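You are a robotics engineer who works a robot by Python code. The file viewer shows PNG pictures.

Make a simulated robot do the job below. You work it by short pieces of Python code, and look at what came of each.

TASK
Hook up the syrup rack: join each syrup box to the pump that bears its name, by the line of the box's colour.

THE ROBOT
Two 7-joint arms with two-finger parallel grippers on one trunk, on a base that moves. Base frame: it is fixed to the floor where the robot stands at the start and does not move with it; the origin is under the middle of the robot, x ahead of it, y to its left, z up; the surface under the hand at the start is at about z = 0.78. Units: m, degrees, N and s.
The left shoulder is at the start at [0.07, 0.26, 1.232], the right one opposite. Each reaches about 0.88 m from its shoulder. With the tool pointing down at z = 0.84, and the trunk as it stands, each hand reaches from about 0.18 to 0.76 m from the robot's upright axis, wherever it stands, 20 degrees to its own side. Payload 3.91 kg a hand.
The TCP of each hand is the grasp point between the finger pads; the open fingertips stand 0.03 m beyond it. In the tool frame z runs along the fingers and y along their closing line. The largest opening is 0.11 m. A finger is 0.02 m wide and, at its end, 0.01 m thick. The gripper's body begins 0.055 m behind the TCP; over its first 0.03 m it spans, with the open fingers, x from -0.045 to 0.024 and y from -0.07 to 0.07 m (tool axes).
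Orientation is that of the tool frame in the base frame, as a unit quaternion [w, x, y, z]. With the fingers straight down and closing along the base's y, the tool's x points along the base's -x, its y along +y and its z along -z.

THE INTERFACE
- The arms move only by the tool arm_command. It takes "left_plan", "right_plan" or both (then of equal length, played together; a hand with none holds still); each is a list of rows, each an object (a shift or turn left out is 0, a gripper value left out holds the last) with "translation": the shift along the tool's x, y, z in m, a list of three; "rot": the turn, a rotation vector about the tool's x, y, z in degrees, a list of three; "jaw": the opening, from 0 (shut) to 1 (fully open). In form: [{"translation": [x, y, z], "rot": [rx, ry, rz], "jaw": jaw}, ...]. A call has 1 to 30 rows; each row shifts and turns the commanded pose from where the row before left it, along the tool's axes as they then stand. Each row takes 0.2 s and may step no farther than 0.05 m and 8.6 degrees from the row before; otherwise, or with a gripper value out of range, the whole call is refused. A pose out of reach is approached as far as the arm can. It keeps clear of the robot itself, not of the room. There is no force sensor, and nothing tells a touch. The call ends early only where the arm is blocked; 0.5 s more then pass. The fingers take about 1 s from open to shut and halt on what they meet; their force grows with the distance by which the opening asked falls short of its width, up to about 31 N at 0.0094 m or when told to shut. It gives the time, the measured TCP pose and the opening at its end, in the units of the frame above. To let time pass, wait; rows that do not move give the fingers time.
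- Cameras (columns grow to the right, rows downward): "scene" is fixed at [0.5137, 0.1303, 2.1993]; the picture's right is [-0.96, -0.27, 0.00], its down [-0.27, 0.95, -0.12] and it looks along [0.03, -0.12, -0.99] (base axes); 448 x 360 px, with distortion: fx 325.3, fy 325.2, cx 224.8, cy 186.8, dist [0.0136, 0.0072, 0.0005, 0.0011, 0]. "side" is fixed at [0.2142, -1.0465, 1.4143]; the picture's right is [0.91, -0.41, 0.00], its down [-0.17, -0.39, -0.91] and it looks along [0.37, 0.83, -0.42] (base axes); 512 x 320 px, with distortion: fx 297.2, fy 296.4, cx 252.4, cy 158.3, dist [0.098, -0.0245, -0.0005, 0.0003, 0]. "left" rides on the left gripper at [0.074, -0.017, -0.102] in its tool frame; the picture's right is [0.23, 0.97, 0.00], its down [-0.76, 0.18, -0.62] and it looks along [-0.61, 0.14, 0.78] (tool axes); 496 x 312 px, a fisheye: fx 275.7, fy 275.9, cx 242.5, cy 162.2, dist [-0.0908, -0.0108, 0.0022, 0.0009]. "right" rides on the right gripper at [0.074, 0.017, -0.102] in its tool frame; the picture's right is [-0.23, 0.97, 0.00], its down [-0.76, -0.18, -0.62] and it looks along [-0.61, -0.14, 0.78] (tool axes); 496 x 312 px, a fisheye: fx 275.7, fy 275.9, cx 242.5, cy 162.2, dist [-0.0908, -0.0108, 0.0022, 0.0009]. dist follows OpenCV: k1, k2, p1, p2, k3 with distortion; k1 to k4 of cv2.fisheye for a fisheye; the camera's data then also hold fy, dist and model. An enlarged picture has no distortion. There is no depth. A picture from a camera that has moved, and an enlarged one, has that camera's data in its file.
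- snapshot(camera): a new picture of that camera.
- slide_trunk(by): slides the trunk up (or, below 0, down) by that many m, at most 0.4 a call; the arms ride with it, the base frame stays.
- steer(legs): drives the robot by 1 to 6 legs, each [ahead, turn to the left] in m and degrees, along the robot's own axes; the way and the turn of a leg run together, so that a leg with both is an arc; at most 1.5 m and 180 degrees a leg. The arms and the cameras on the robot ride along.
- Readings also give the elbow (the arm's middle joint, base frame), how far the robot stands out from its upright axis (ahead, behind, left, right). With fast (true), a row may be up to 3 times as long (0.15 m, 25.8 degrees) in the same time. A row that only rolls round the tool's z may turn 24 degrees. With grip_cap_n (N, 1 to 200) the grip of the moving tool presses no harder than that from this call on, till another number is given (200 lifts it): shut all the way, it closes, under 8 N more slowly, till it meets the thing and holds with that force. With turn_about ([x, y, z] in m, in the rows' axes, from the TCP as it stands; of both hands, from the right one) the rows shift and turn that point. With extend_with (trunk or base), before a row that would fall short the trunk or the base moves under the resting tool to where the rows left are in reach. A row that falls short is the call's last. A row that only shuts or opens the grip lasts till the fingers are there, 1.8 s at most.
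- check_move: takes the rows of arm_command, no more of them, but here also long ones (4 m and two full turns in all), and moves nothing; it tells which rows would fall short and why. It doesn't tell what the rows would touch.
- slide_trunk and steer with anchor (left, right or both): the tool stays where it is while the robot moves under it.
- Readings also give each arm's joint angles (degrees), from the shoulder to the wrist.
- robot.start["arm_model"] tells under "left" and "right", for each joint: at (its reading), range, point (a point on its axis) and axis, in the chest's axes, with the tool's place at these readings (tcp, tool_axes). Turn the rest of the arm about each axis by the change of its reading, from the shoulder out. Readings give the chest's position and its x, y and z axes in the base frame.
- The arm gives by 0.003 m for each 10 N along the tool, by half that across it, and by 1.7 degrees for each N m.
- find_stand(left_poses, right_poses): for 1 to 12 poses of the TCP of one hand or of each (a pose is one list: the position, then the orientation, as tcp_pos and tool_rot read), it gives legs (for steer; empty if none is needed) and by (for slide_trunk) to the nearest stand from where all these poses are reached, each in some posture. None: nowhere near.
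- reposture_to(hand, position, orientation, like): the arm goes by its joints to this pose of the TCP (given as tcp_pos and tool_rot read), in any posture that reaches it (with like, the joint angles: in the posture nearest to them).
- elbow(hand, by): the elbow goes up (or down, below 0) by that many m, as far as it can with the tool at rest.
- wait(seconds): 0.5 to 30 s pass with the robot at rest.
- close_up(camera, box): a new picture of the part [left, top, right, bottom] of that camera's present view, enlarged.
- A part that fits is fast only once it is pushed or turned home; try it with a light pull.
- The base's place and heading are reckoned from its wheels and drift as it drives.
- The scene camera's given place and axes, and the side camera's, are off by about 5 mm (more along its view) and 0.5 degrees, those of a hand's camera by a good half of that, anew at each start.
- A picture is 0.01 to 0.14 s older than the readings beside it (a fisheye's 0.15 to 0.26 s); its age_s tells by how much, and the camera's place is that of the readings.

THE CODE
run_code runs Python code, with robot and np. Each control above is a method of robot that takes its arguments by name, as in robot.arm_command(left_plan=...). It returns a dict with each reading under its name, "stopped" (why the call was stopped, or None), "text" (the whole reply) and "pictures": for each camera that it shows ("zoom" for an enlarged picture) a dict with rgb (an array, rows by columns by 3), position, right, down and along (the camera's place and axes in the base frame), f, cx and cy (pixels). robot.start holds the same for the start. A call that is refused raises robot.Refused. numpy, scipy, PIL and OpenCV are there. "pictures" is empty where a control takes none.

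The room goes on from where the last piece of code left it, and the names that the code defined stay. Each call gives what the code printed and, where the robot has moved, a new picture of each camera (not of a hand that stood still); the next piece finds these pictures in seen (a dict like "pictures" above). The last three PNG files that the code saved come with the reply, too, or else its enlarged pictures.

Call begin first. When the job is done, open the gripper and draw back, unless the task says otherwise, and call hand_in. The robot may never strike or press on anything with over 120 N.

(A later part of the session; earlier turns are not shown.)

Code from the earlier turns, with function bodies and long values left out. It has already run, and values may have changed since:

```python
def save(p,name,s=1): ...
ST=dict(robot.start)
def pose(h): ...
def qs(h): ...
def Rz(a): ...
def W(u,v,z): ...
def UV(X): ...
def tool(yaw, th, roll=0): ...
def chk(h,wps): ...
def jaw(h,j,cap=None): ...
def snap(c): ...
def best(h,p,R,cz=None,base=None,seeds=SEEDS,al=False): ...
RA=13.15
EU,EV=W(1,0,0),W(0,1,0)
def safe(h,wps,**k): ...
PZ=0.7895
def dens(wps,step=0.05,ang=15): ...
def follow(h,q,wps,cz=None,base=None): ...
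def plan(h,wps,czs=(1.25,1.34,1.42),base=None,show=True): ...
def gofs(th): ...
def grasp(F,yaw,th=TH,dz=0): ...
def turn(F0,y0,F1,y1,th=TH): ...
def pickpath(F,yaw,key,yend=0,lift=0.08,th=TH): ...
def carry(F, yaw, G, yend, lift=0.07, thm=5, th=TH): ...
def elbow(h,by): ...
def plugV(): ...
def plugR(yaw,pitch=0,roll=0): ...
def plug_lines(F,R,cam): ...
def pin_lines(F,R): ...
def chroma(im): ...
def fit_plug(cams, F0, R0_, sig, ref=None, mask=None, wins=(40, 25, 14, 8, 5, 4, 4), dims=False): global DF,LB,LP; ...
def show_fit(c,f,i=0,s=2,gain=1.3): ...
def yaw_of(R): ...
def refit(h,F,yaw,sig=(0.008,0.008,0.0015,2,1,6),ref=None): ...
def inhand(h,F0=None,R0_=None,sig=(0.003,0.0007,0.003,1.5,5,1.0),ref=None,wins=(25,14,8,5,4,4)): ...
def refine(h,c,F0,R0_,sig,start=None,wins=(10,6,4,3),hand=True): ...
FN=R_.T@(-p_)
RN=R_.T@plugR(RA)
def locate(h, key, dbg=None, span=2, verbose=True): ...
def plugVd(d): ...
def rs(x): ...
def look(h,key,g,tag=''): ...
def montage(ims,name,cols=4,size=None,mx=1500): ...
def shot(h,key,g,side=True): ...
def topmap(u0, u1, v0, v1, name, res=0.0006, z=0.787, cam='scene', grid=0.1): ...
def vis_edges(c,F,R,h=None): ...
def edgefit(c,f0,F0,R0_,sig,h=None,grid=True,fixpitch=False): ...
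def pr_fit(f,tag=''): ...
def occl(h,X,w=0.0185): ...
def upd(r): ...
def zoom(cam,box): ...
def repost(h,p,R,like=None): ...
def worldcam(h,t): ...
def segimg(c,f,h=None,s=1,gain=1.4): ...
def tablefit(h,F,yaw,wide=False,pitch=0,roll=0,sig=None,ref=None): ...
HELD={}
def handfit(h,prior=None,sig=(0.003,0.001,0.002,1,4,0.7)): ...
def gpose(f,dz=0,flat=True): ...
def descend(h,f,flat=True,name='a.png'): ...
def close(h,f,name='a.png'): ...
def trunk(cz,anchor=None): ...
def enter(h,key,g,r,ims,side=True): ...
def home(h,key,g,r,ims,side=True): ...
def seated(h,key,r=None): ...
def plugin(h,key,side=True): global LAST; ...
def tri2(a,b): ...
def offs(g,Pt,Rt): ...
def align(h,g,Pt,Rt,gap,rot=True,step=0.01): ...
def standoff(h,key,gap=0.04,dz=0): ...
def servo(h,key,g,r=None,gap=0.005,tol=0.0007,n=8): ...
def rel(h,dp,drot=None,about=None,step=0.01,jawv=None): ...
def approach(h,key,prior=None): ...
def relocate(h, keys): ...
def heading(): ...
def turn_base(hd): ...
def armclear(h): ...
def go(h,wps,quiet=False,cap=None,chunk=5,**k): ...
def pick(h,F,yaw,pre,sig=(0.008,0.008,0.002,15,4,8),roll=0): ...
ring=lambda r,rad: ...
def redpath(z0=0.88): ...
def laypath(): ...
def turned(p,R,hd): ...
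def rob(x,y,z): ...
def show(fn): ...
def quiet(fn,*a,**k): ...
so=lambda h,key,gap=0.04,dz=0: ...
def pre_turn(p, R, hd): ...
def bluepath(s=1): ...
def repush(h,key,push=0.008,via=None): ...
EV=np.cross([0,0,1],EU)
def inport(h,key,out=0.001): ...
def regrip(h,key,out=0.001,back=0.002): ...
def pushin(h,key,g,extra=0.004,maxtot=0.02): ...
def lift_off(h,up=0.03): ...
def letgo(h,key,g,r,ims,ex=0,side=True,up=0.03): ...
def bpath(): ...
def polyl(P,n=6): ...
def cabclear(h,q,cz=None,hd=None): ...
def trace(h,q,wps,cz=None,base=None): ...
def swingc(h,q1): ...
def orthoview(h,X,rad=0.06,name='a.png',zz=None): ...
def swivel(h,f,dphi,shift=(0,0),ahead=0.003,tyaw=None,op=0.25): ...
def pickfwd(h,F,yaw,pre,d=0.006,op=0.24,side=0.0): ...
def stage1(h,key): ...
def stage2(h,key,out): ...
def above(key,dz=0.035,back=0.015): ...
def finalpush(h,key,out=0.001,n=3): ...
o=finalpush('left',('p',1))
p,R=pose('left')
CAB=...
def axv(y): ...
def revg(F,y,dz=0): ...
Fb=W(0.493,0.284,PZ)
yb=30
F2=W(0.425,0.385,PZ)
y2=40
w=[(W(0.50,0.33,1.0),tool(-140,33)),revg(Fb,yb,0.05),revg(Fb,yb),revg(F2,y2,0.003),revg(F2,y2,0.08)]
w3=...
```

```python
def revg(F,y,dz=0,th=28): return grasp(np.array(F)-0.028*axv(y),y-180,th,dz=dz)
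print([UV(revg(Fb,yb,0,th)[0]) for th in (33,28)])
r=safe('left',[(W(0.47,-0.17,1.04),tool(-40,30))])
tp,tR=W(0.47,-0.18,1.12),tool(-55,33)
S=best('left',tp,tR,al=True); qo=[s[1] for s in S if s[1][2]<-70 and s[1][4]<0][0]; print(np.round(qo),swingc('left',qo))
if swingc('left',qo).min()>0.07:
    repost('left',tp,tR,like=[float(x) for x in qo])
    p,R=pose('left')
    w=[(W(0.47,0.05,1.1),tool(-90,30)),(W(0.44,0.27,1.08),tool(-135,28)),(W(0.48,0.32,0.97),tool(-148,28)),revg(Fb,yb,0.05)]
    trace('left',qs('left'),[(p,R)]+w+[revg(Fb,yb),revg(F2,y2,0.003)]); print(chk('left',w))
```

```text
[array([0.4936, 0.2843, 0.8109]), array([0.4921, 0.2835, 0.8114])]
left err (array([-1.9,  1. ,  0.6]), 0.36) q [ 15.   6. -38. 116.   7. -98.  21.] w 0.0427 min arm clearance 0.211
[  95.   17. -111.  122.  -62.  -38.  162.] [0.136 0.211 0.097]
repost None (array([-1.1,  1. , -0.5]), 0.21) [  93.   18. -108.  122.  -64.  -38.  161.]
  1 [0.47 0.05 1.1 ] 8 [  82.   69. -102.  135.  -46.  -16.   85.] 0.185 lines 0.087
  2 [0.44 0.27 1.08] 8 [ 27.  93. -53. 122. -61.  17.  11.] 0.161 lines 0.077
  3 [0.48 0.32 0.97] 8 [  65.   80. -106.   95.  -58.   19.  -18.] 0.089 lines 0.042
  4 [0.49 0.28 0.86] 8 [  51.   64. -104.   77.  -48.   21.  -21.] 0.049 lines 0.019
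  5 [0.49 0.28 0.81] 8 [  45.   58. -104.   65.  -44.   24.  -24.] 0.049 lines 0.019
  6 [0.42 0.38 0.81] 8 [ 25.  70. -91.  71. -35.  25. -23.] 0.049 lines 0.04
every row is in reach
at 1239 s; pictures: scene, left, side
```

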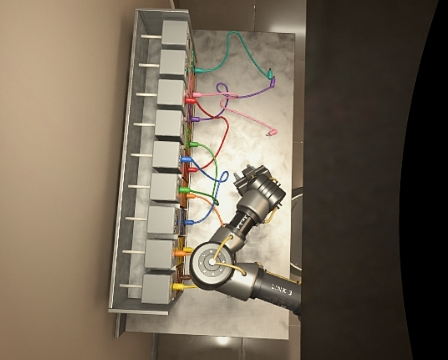

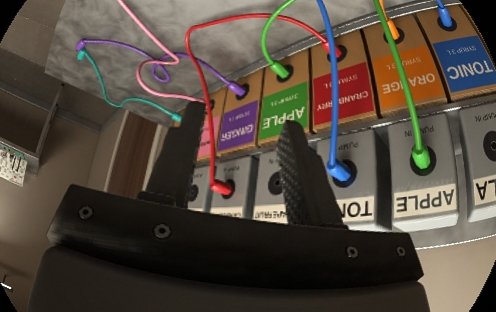

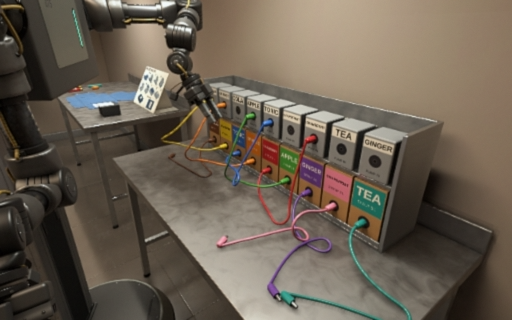

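```python
jaw('left',0.33,cap=200)
r=safe('left',w,step=0.025)
f=tablefit('left',Fb,yb,wide=True,sig=[0.008,0.008,0.002,15,4,8])
montage([f['im'],orthoview('left',Fb,0.05)],'a.png',cols=2)
```

```text
left err (array([ 0.1, -0.1, -2.6]), 0.7) q [  58.   63. -118.   78.  -40.   24.  -16.] w 0.0362 min arm clearance 0.053
  table 100 112 0.97 [0.4896 0.2771 0.7832] yaw 31.1 pitch -1.1 roll -3.7
at 1249 s; pictures: scene, left, side, a.png
```

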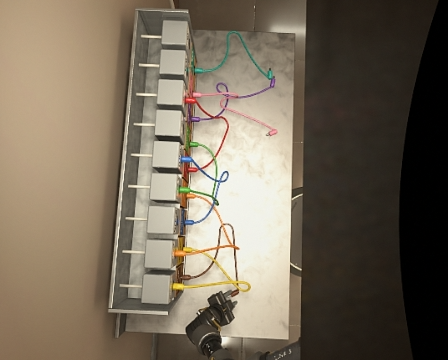

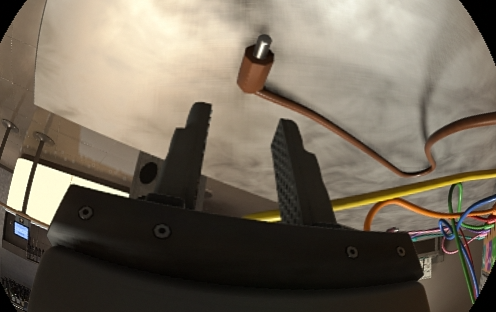

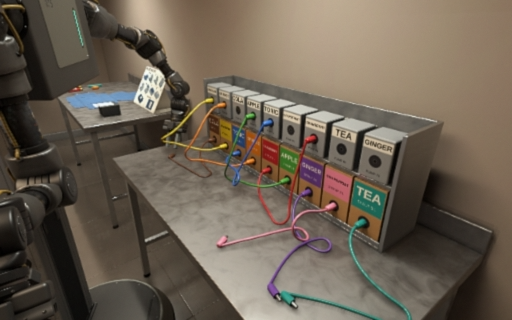

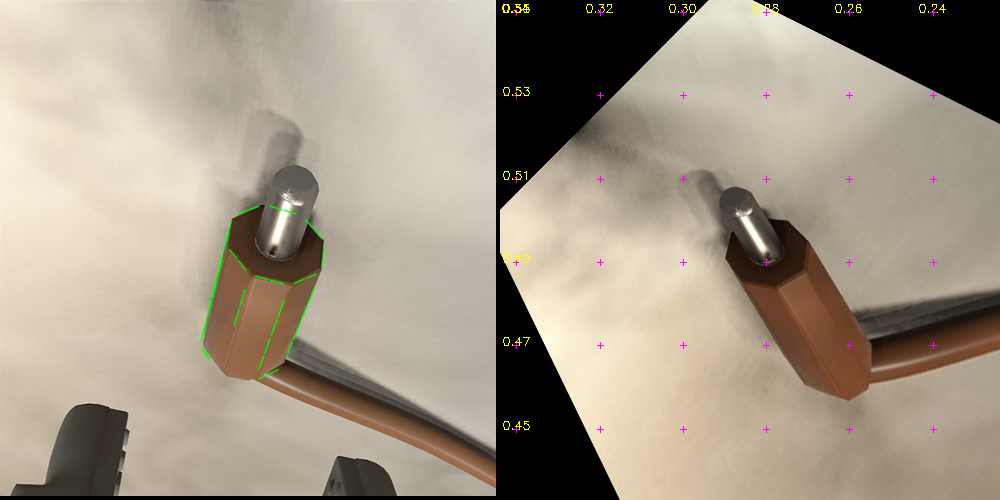

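```python
Fb=W(0.4935,0.280,PZ); yb=31
go('left',[revg(Fb,yb,0.022)],step=0.01)
f=tablefit('left',Fb,yb,sig=[0.004,0.004,0.001,6,2,4]); ims=[f['im']]
Fb=np.array(f['F']); print(UV(Fb)); Fb[2]=PZ; yb=f['yaw']
r=go('left',[revg(Fb,yb,0.001)],step=0.008)
ims.append(snap('left')['rgb'])
if r:
    jaw('left',0.0,cap=15); print(ST['left_gripper_width'])
    y2=46
    r=go('left',[revg(Fb,yb,0.005),revg(F2,y2,0.005),revg(F2,y2,0.001)],step=0.012)
    ims.append(snap('left')['rgb'])
    jaw('left',0.33,cap=200)
    r=go('left',[revg(F2,y2,0.05)],step=0.012)
    ims.append(orthoview('left',F2,0.05))
montage(ims,'a.png',size=375)
```

```text
left err (array([-0.7, -0.4,  0.1]), 0.65) q [  57.   60. -121.   74.  -35.   25.  -14.] w 0.0362 min arm clearance 0.055
  table 126 130 1.1 [0.4881 0.2786 0.7869] yaw 31.2 pitch 0.7 roll -1.5
[0.4881 0.2786 0.7869]
left err (array([ 0. ,  0.4, -0. ]), 0.44) q [  53.   58. -120.   71.  -33.   26.  -14.] w 0.0362 min arm clearance 0.062
0.0184
left err (array([ 1.7, -0.2,  0.4]), 0.37) q [  38.   70. -115.   73.  -18.   29.   -9.] w 0.0184 min arm clearance 0.103
left err (array([-1.1,  1.9,  1.7]), 0.3) q [  44.   78. -114.   83.  -25.   25.  -10.] w 0.0368 min arm clearance 0.160
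at 1258 s; pictures: scene, left, side, a.png
```

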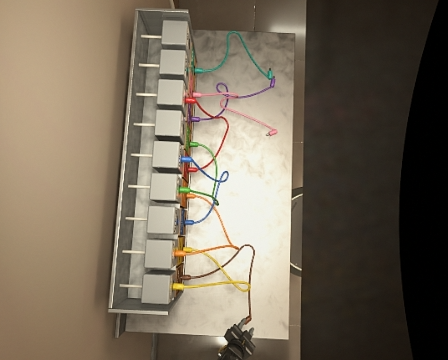

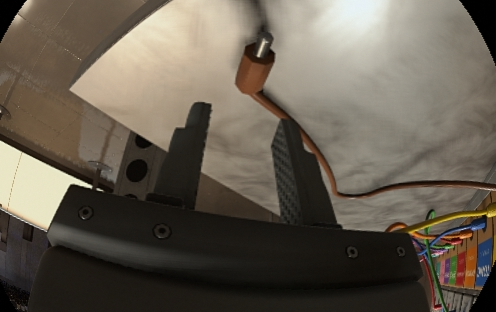

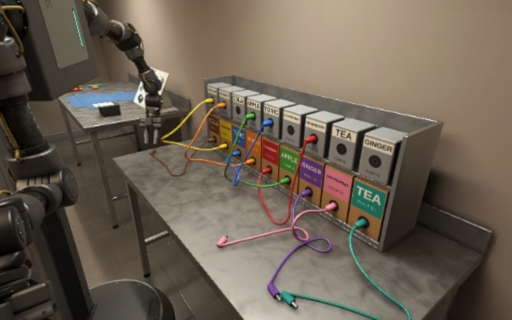

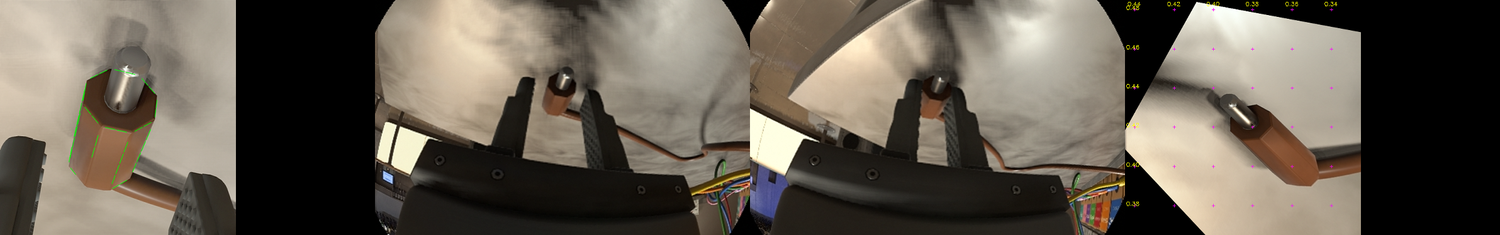

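```python
p,R=pose('left')
w=[(W(0.44,0.42,0.98),tool(-125,25)),(W(0.44,0.42,1.0),tool(-70,20))]
r=safe('left',w,step=0.03)
r=robot.steer(legs=[[0,float(15-heading())]],anchor='left'); upd(r); print(r['stopped'],heading(),UV(pose('left')[0]),qs('left'))
F=W(0.425,0.383,PZ); ya=46
p,R=pose('left')
pre=[(W(0.42,0.42,0.97),tool(-15,24)),(W(0.40,0.39,0.94),tool(35,30))]
trace('left',qs('left'),[(p,R)]+pre+[grasp(F,ya,dz=0.05),grasp(F,ya)]); print(chk('left',pre+[grasp(F,ya,dz=0.05),grasp(F,ya)]))
print(UV(pose('right')[0]))
```

```text
left err (array([-2.1, -2.6, -0.3]), 0.2) q [  61.  108. -117.  112.  -21.    5.   44.] w 0.0368 min arm clearance 0.224
None 14.435349957133003 [0.4432 0.4147 0.9984] [  73.3   66.7 -102.1   99.8  -48.5    2.3   48.1]
  1 [0.42 0.42 0.97] 31 [ 49.  72. -85. 113. -36. -29.  96.] 0.274 lines 0.134
  2 [0.4  0.39 0.94] 7 [ 22.  51. -48. 115. -77. -70. 162.] 0.274 lines 0.109
  3 [0.41 0.36 0.86] 7 [ 13.  44. -56. 103. -10. -79. 113.] 0.274 lines 0.045
  4 [0.41 0.36 0.81] 7 [  9.  38. -57.  92.  16. -72.  90.] 0.274 lines 0.031
every row is in reach
[ 0.2259 -0.6428  0.9737]
at 1267 s; pictures: scene, right, left, side
```

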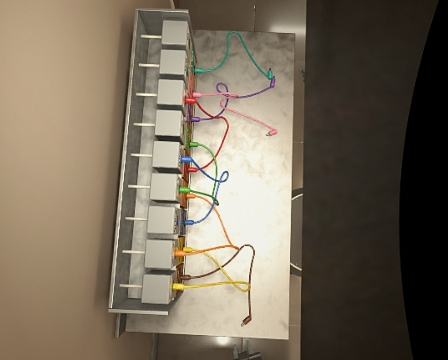

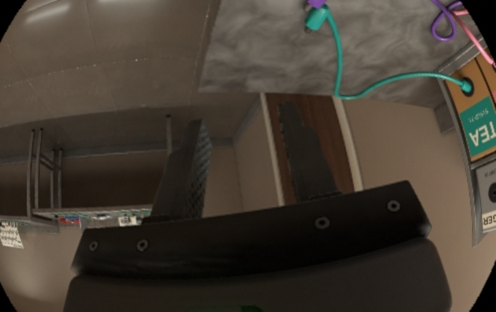

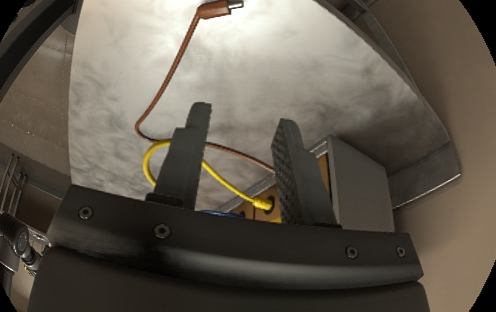

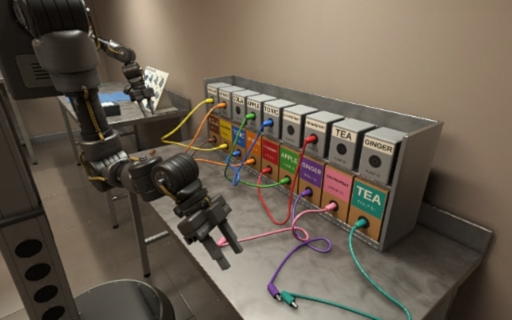

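```python
jaw('left',0.36,cap=200)
r=safe('left',pre+[grasp(F,ya,dz=0.06)],step=0.03)
montage([orthoview('left',F-0.01*EU,0.05),snap('left')['rgb']],'a.png',cols=2)
```

```text
left err (array([0.2, 0.3, 1.7]), 0.09) q [ 30.  44. -69. 102. -60. -76. 167.] w 0.0394 min arm clearance 0.163
at 1274 s; pictures: scene, left, side, a.png
```

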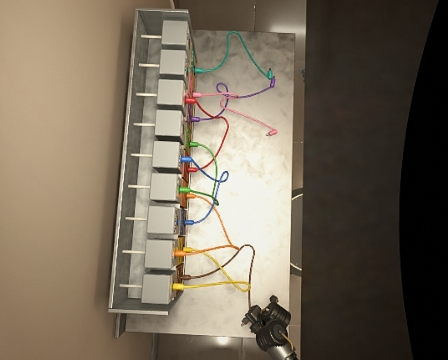

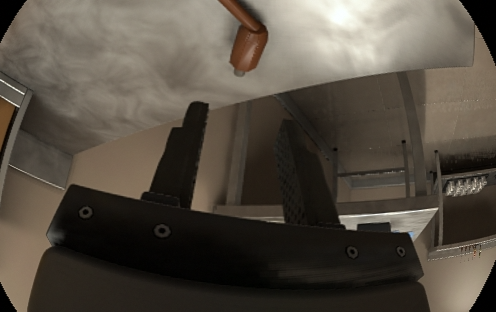

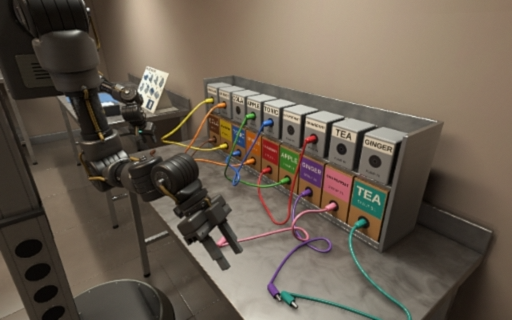

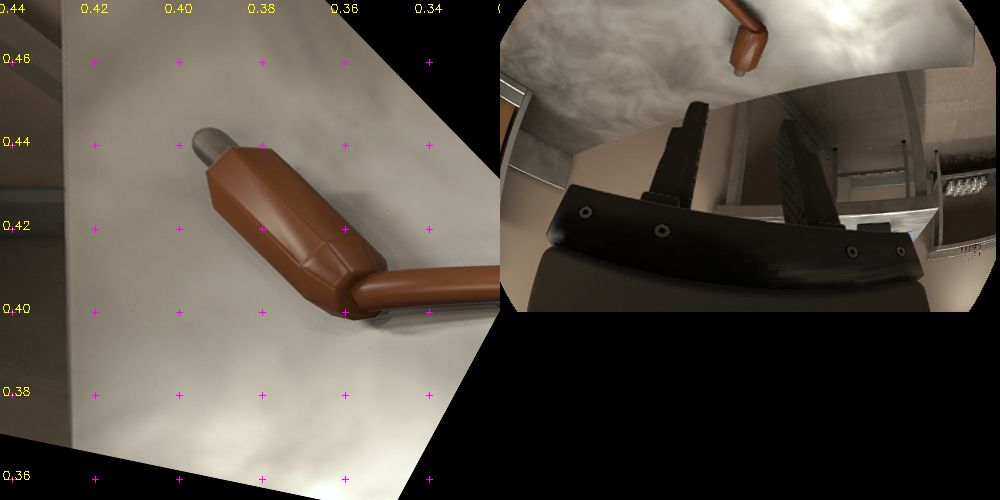

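```python
elbow('left',-0.08)
r=pick('left',W(0.429,0.383,PZ),44,[])
print(r is not None, qs('left'))
```

```text
elbow None [  3.  35. -50. 103.  47. -79.  52.] [-0.0052  0.461   1.0909]
left err (array([-0.5,  0.6,  0.7]), 0.39) q [  1.  33. -46. 101.  43. -75.  51.] w 0.0394 min arm clearance 0.153
  table 113 125 1.06 [0.4287 0.3807 0.7899] yaw 44.9 pitch -1.3 roll 1.4
  table 129 141 0.99 [0.4288 0.379  0.7841] yaw 45.7 pitch -0.5 roll 2.2
  table 114 126 1.0 [0.4287 0.3817 0.791 ] yaw 45.2 pitch 0.1 roll 0.2
  plug off nominal mm [1.3 1.4 1.3]
  hand 0.88 tip [ 47.    0.3 -21. ] mid [ 17.7   0.3 -20.5] yaw,pitch [-0. -1.] w 0.0183
True [ -0.4  26.7 -41.2  90.3  37.5 -66.7  53.9]
at 1280 s; pictures: scene, left, side, a.png
```

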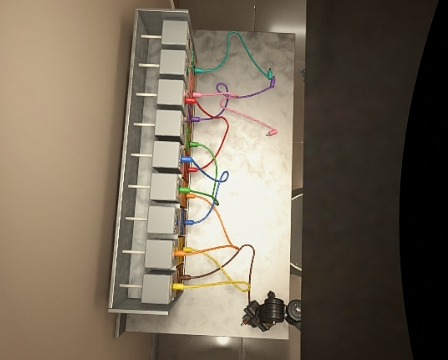

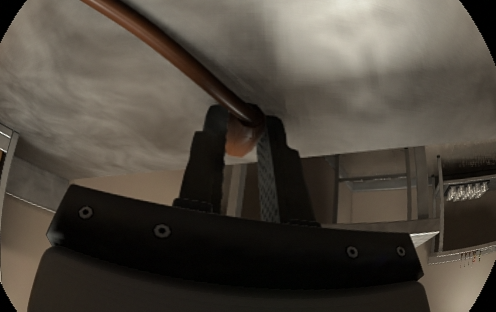

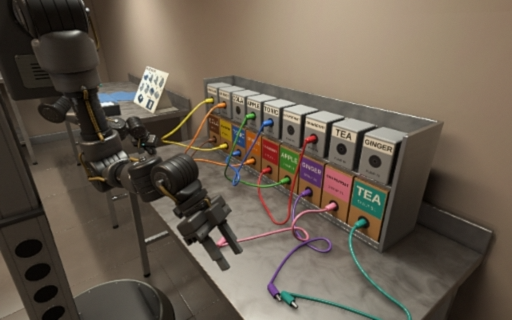

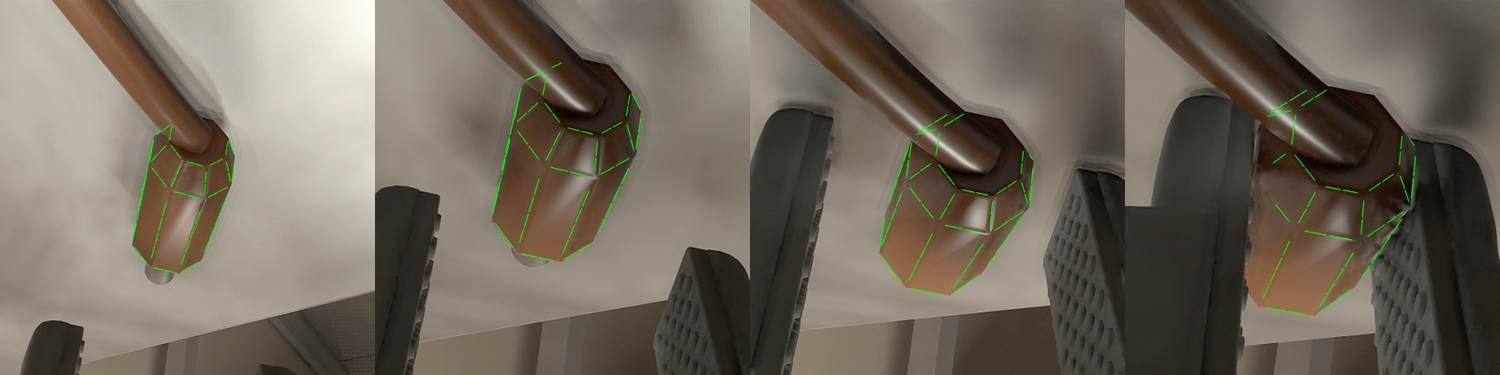

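```python
p,R=pose('left')
w=[(p+np.array([0,0,0.06]),R),(W(0.345,0.33,0.89),tool(20,30)),(W(0.33,0.2,0.9),tool(0,26)),(W(0.35,0.03,0.93),tool(-15,30))]
trace('left',qs('left'),[(p,R)]+w+[(W(0.48,-0.03,1.02),tool(-15,36)),so('left',('p',2),0.06),so('left',('p',2),-0.02)])
r=safe('left',w,step=0.025)
z=zoom('side',[130,70,310,220]); save(z,'b.png',2)
topmap(0.25,0.75,-0.2,0.45,'a.png',res=0.0006)
```

```text
1 [0.41 0.36 0.87] 34 [  8.  41. -55. 104.  17. -81.  85.] 0.292 lines 0.026
  2 [0.34 0.33 0.89] 26 [  7.  53. -65. 118.  10. -71.  83.] 0.292 lines 0.043
  3 [0.33 0.2  0.9 ] 22 [  8.  40. -70. 122.  20. -78.  54.] 0.292 lines 0.046
  4 [0.35 0.03 0.93] 22 [ 26.  21. -82. 115.  -9. -86.  77.] 0.292 lines 0.059
  5 [ 0.48 -0.03  1.02] 22 [ 27.   6. -64. 106.  11. -89.  40.] 0.246 lines 0.061
  6 [ 0.58 -0.01  1.08] 20 [ 37.  -2. -53.  92.  17. -95.  36.] 0.141 lines 0.045
  7 [ 0.66 -0.01  1.08] 17 [ 46.  -6. -39.  72. -30. -83.  68.] 0.062 lines 0.043
left err (array([ 0.7,  2. , -1.3]), 0.43) q [  31.   18. -101.  114.   49.  -86.   38.] w 0.0181 min arm clearance 0.172
at 1287 s; pictures: scene, left, side, b.png, a.png
```

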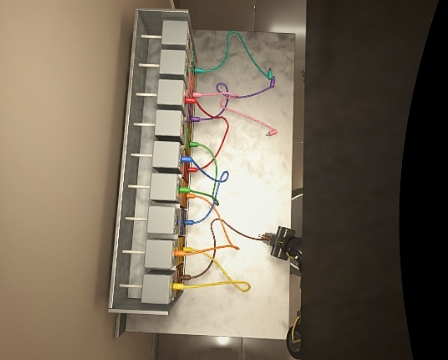

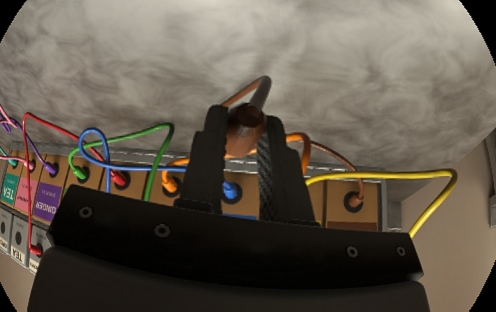

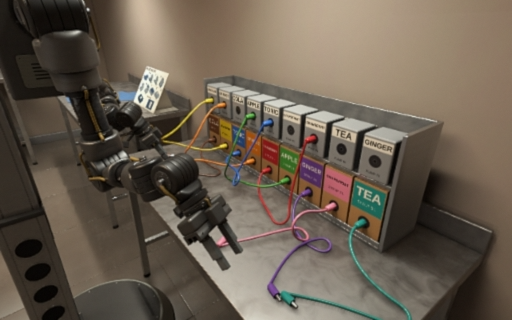

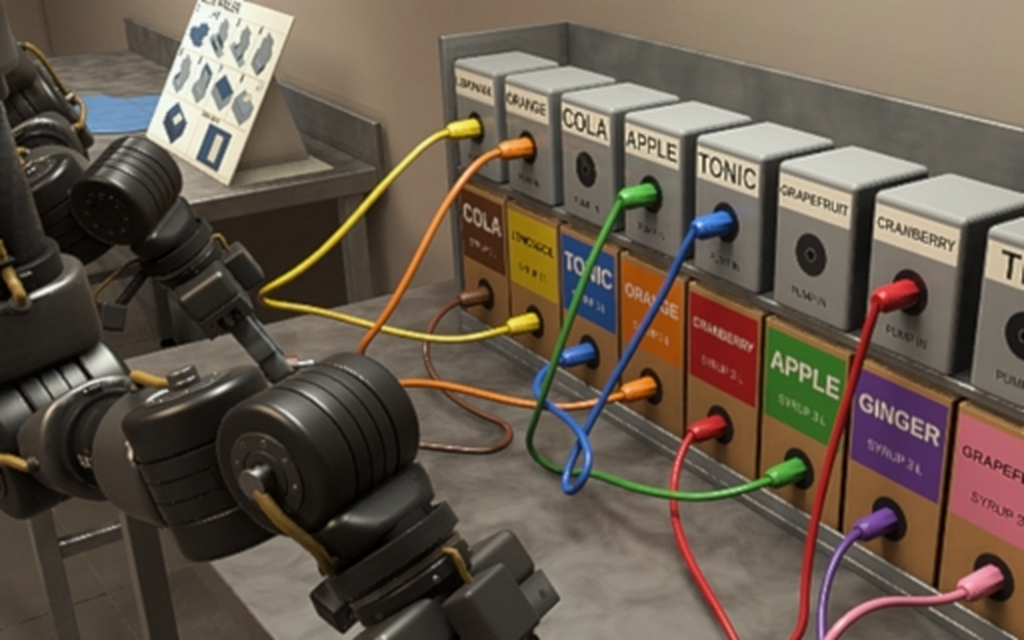

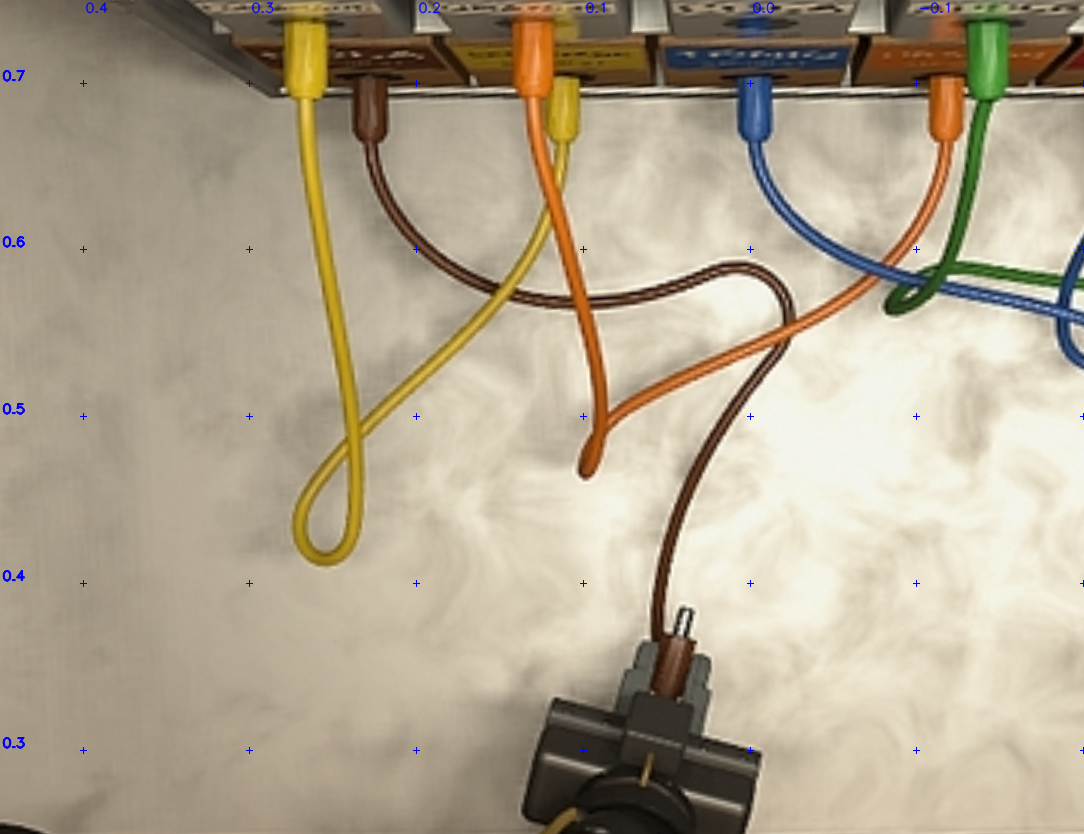

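```python
r=safe('left',[(W(0.40,-0.01,1.0),tool(-15,34)),(W(0.52,-0.02,1.06),tool(-8,36))],step=0.025)
HELD['left']=handfit('left',HELD['left'],sig=(0.003,0.001,0.003,1,8,0.7))
r=safe('left',[standoff('left',('p',2),0.055)],step=0.02)
dbg=[]; r=locate('left',('p',2),dbg=dbg); montage(dbg+[HELD['left']['im']],'a.png',size=375)
print(chk('left',[so('left',('p',2),-0.03)]))
```

```text
left err (array([ 1.5, -0. ,  0.7]), 0.29) q [ 38.   3. -73. 101.  50. -96.  16.] w 0.0181 min arm clearance 0.207
  hand 0.92 tip [ 46.    0.2 -20.3] mid [ 16.7   0.2 -19.9] yaw,pitch [ 0.1 -0.9] w 0.0181
tool tilt 33.9, clearance at home: fingers 6.0 body 24.3 mm
left err (array([-0.5, -0.1, -0.9]), 0.18) q [ 39.  -4. -60.  88.  47. -94.  12.] w 0.0181 min arm clearance 0.137
  locate [(0, 95, [-0.8, -6.3, 1.1]), (1, 91, [-0.1, -5.4, 1.0]), (2, 46, [-0.9, -5.1, 1.4]), (3, 86, [0.7, -4.4, 1.1])] -> [ 1.2 -4.8  0.8] [-0.02 -0.    0.16]
every row is in reach
at 1291 s; pictures: scene, left, side, a.png
```

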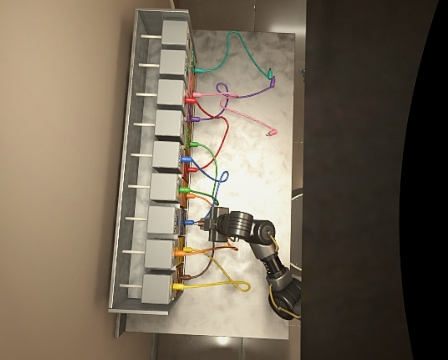

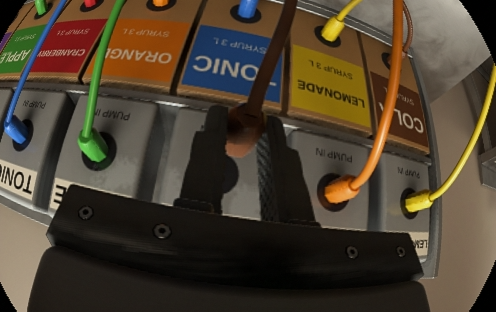

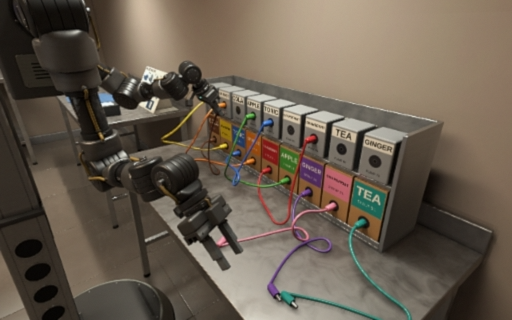

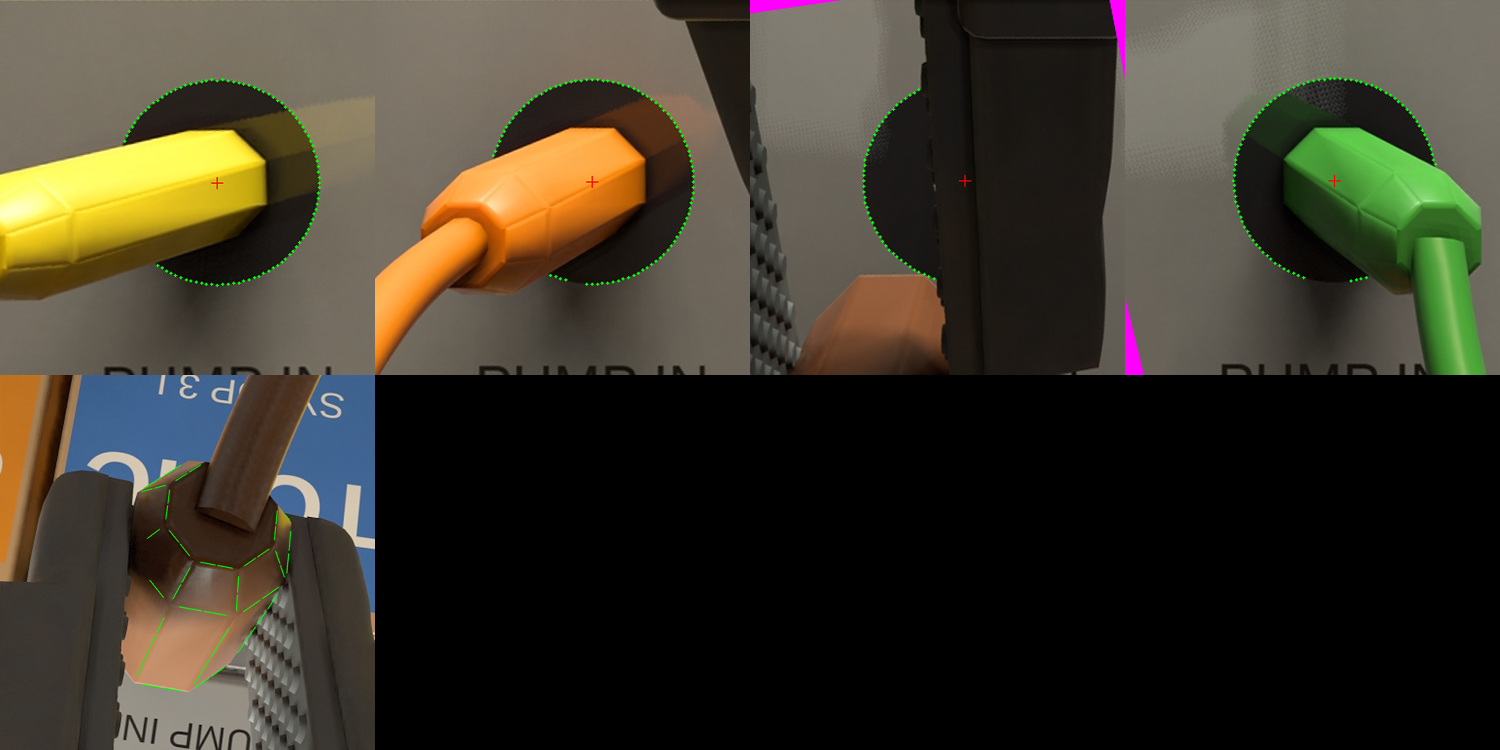

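```python
p,R=so('left',('p',2),0.04)
r=safe('left',[(p-0.004*EV,R)],step=0.02)
if r: r=plugin('left',('p',2))
print(UV(pose('left')[0]),qs('left'))
```

```text
left err (array([ 0.2, -1.2, -0.5]), 0.18) q [ 39.  -7. -56.  84.  46. -92.  10.] w 0.0181 min arm clearance 0.121
  hand 0.91 tip [ 46.    0.2 -20.3] mid [ 16.7   0.2 -19.8] yaw,pitch [ 0.1 -0.8] w 0.0181
  locate [(0, 95, [-0.6, -7.1, 0.4]), (1, 94, [-0.2, -6.4, 0.5]), (3, 85, [0.9, -5.3, 0.6])] -> [ 1.2 -5.7  0.3] [-0.06 -0.01  0.13]
start [-41.    0.4  -0.8] [-0.2 -0. ] [ 39.  -7. -56.  84.  46. -92.  10.]
  hand 0.92 tip [ 45.8   0.1 -20.2] mid [ 16.5   0.1 -19.8] yaw,pitch [ 0.  -0.9] w 0.0181
  at tip offset mm [-14.2   0.    2. ] ang [0.3 0.3]
  at tip offset mm [-9.2  0.7  0.3] ang [0.4 0.2]
  servo tip offset mm [-3.6  0.1  0.2] ang [0.3 0.3]
  entered tip offset mm [ 3.2 -0.   0. ] ang [0.2 0.2]
  hand 0.92 tip [ 46.1   0.1 -20.3] mid [ 16.8   0.1 -19.9] yaw,pitch [-0.  -0.8] w 0.0181
  by new fit [ 3.4 -0.  -0. ] [0.2 0.2]
  pushed tip offset mm [11.4  0.1  0.1] ang [ 0.2 -0.4]
  pushed more tip offset mm [15.4  0.   0. ] ang [ 0.2 -0.4]
  hand 0.94 tip [ 45.9   0.1 -20.3] mid [ 16.6   0.1 -19.8] yaw,pitch [ 0.  -0.9] w 0.0181
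  by new fit [15.4  0.  -0. ]
  in port: face mm [0.1 0.  0.1] ang [-0.7   0.13  0.08] fit 1.01
  after light pull:
  in port: face mm [-0.9  0.3 -0.2] ang [-0.17 -0.55 -1.16] fit 1.03
  seated ('p', 2) face offset mm [-0.95  0.25 -0.27] ang [-0.2  -0.47 -1.12] 1.02
ok True
[ 0.6388 -0.0167  1.1051] [ 42.6  -9.7 -50.8  78.3  42.4 -91.    8.5]
at 1308 s; pictures: scene, left, side, a.png
```

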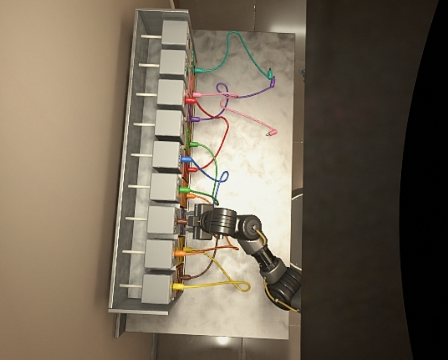

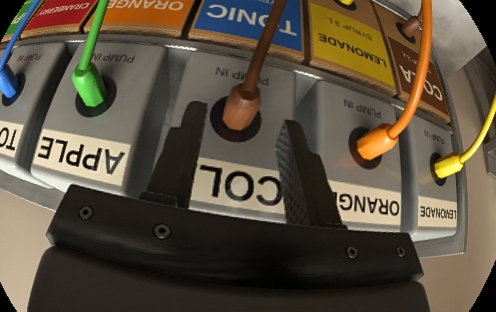

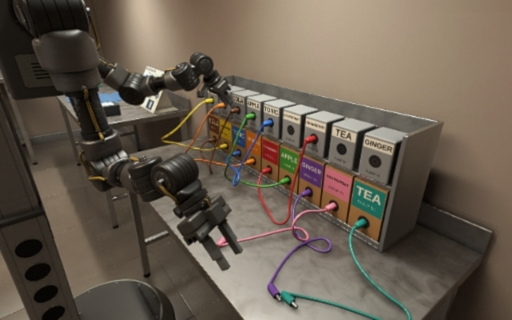

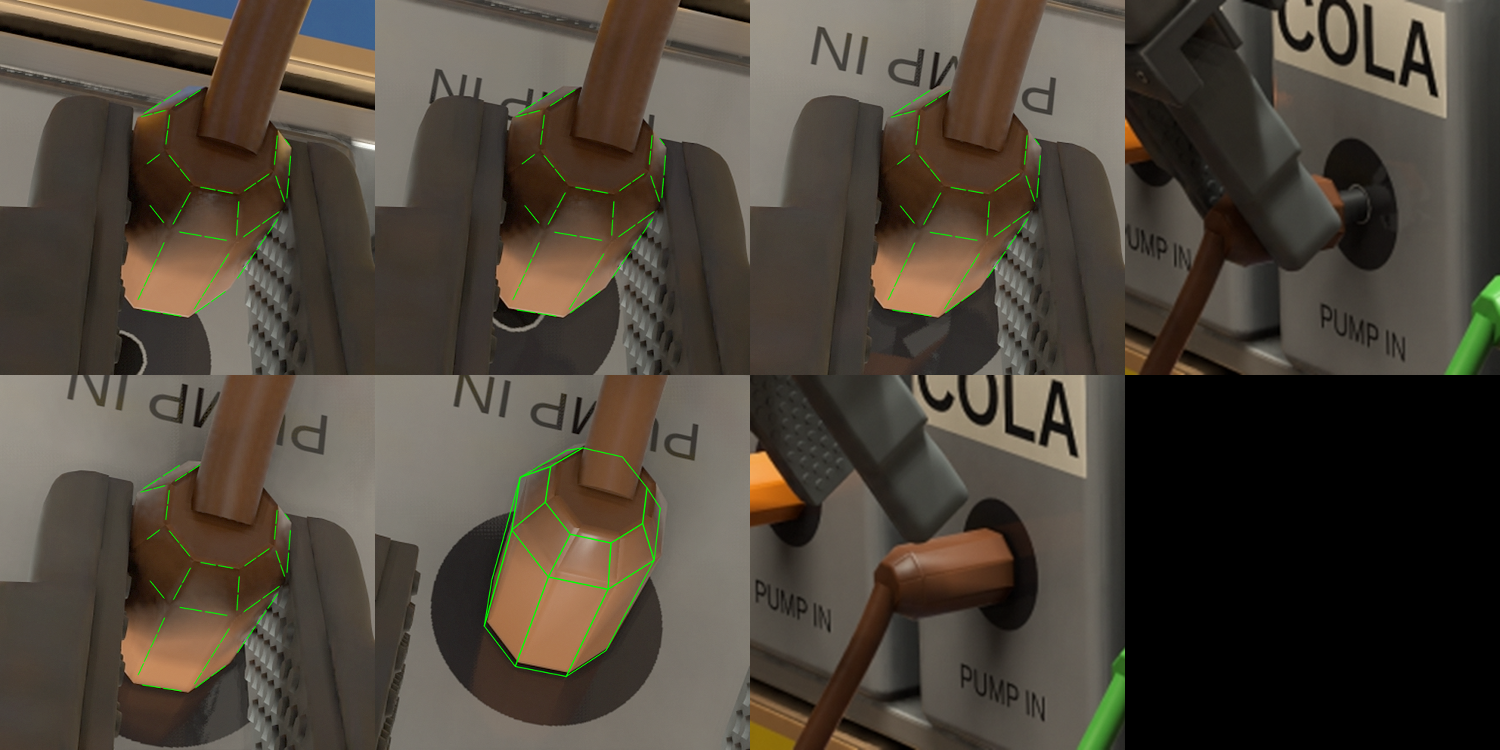

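```python
o=finalpush('left',('p',2))
ims=[]
for k in [('p',0),('p',1),('p',3),('p',4)]:
    try: print(k,end=''); ims.append(inport('left',k)[4])
    except Exception as e: print(repr(e))
montage(ims,'a.png',size=375)
```

```text
in port: face mm [-0.9  0.3 -0.2] ang [-0.12 -0.52 -1.16] fit 1.03
  to go mm [-1.8 -0.3 31.5] deg [0.2 1.2 0.2]
  in port: face mm [-1.   0.3 -0.1] ang [-0.13 -0.72 -1.14] fit 1.02
  to go mm [-1.6  0.2 17.7] deg [-0.1  0.1 -0.1]
  in port: face mm [-1.   0.3 -0.1] ang [-0.26 -0.61 -1.05] fit 1.03
  to go mm [0.6 0.2 3.6] deg [-0.1  0.1 -0.1]
  hand 0.94 tip [ 43.9  -0.  -18.1] mid [ 14.6   0.1 -18.5] yaw,pitch [-0.3  0.8] w 0.0185
  gripped tip offset mm [14.2 -0.   0.1] ang [-0.5  0.8]
  pushed tip offset mm [15.6 -0.1  0. ] ang [-0.6  0.1]
  final:
  in port: face mm [ 1.1  0.2 -0.5] ang [-0.32  0.85 -0.01] fit 1.01
('p', 0)  in port: face mm [-0.3  0.9 -0.2] ang [-3.62 -0.72  0.23] fit 1.06
('p', 1)  in port: face mm [ 1.1  0.8 -0.4] ang [-1.39 -0.3  -0.5 ] fit 1.03
('p', 3)  in port: face mm [-0.1 -0.4 -0.2] ang [-0.2  -0.14  0.05] fit 1.04
('p', 4)  in port: face mm [ 0.2 -0.2 -0.4] ang [-2.94 -0.56  0.75] fit 0.94
at 1317 s; pictures: scene, left, side, a.png
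```

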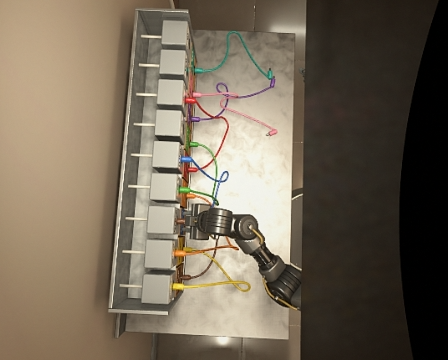

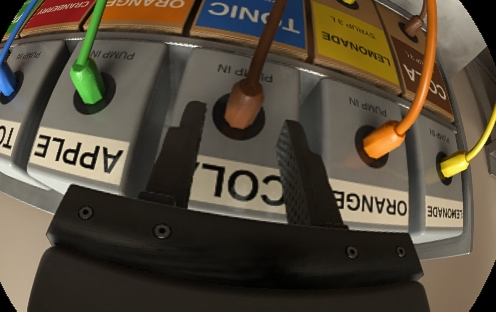

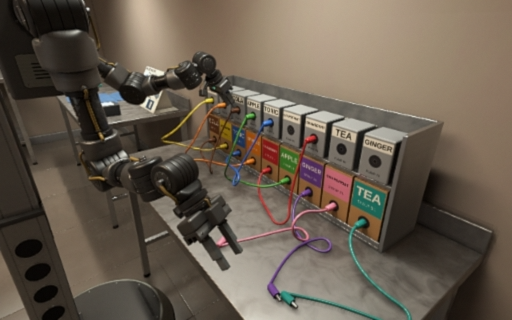

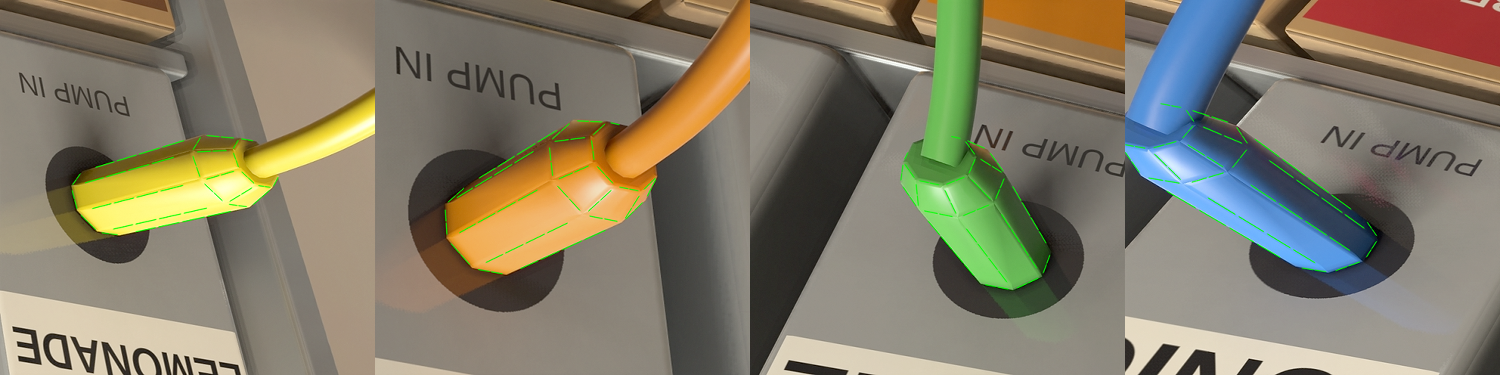

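```python
p,R=pose('left')
w=[(p-0.04*EU+np.array([0,0,0.02]),tool(0,40)),(W(0.50,0.1,1.16),tool(5,50)),(W(0.44,0.42,1.12),tool(35,48))]
trace('left',qs('left'),[(p,R)]+w)
r=safe('left',w)
topmap(0.2,0.78,-0.95,-0.25,'a.png',res=0.0005)
z=zoom('side',[200,170,440,320]); save(z,'b.png',2)
```

```text
1 [ 0.61 -0.01  1.12] 14 [ 42.  -2. -54.  93.  11. -95.  42.] 0.086 lines 0.044
  2 [0.5  0.1  1.16] 6 [  44.   22.  -68.  128.    4. -109.   68.] 0.086 lines 0.064
  3 [0.44 0.42 1.12] 5 [  9.  56. -35. 136.  21. -96.  62.] 0.086 lines 0.119
left err (array([1.4, 3.8, 0.5]), 0.31) q [  65.   66. -114.  136.   56.  -95.   67.] w 0.0424 min arm clearance 0.213
at 1323 s; pictures: scene, left, side, a.png, b.png
```

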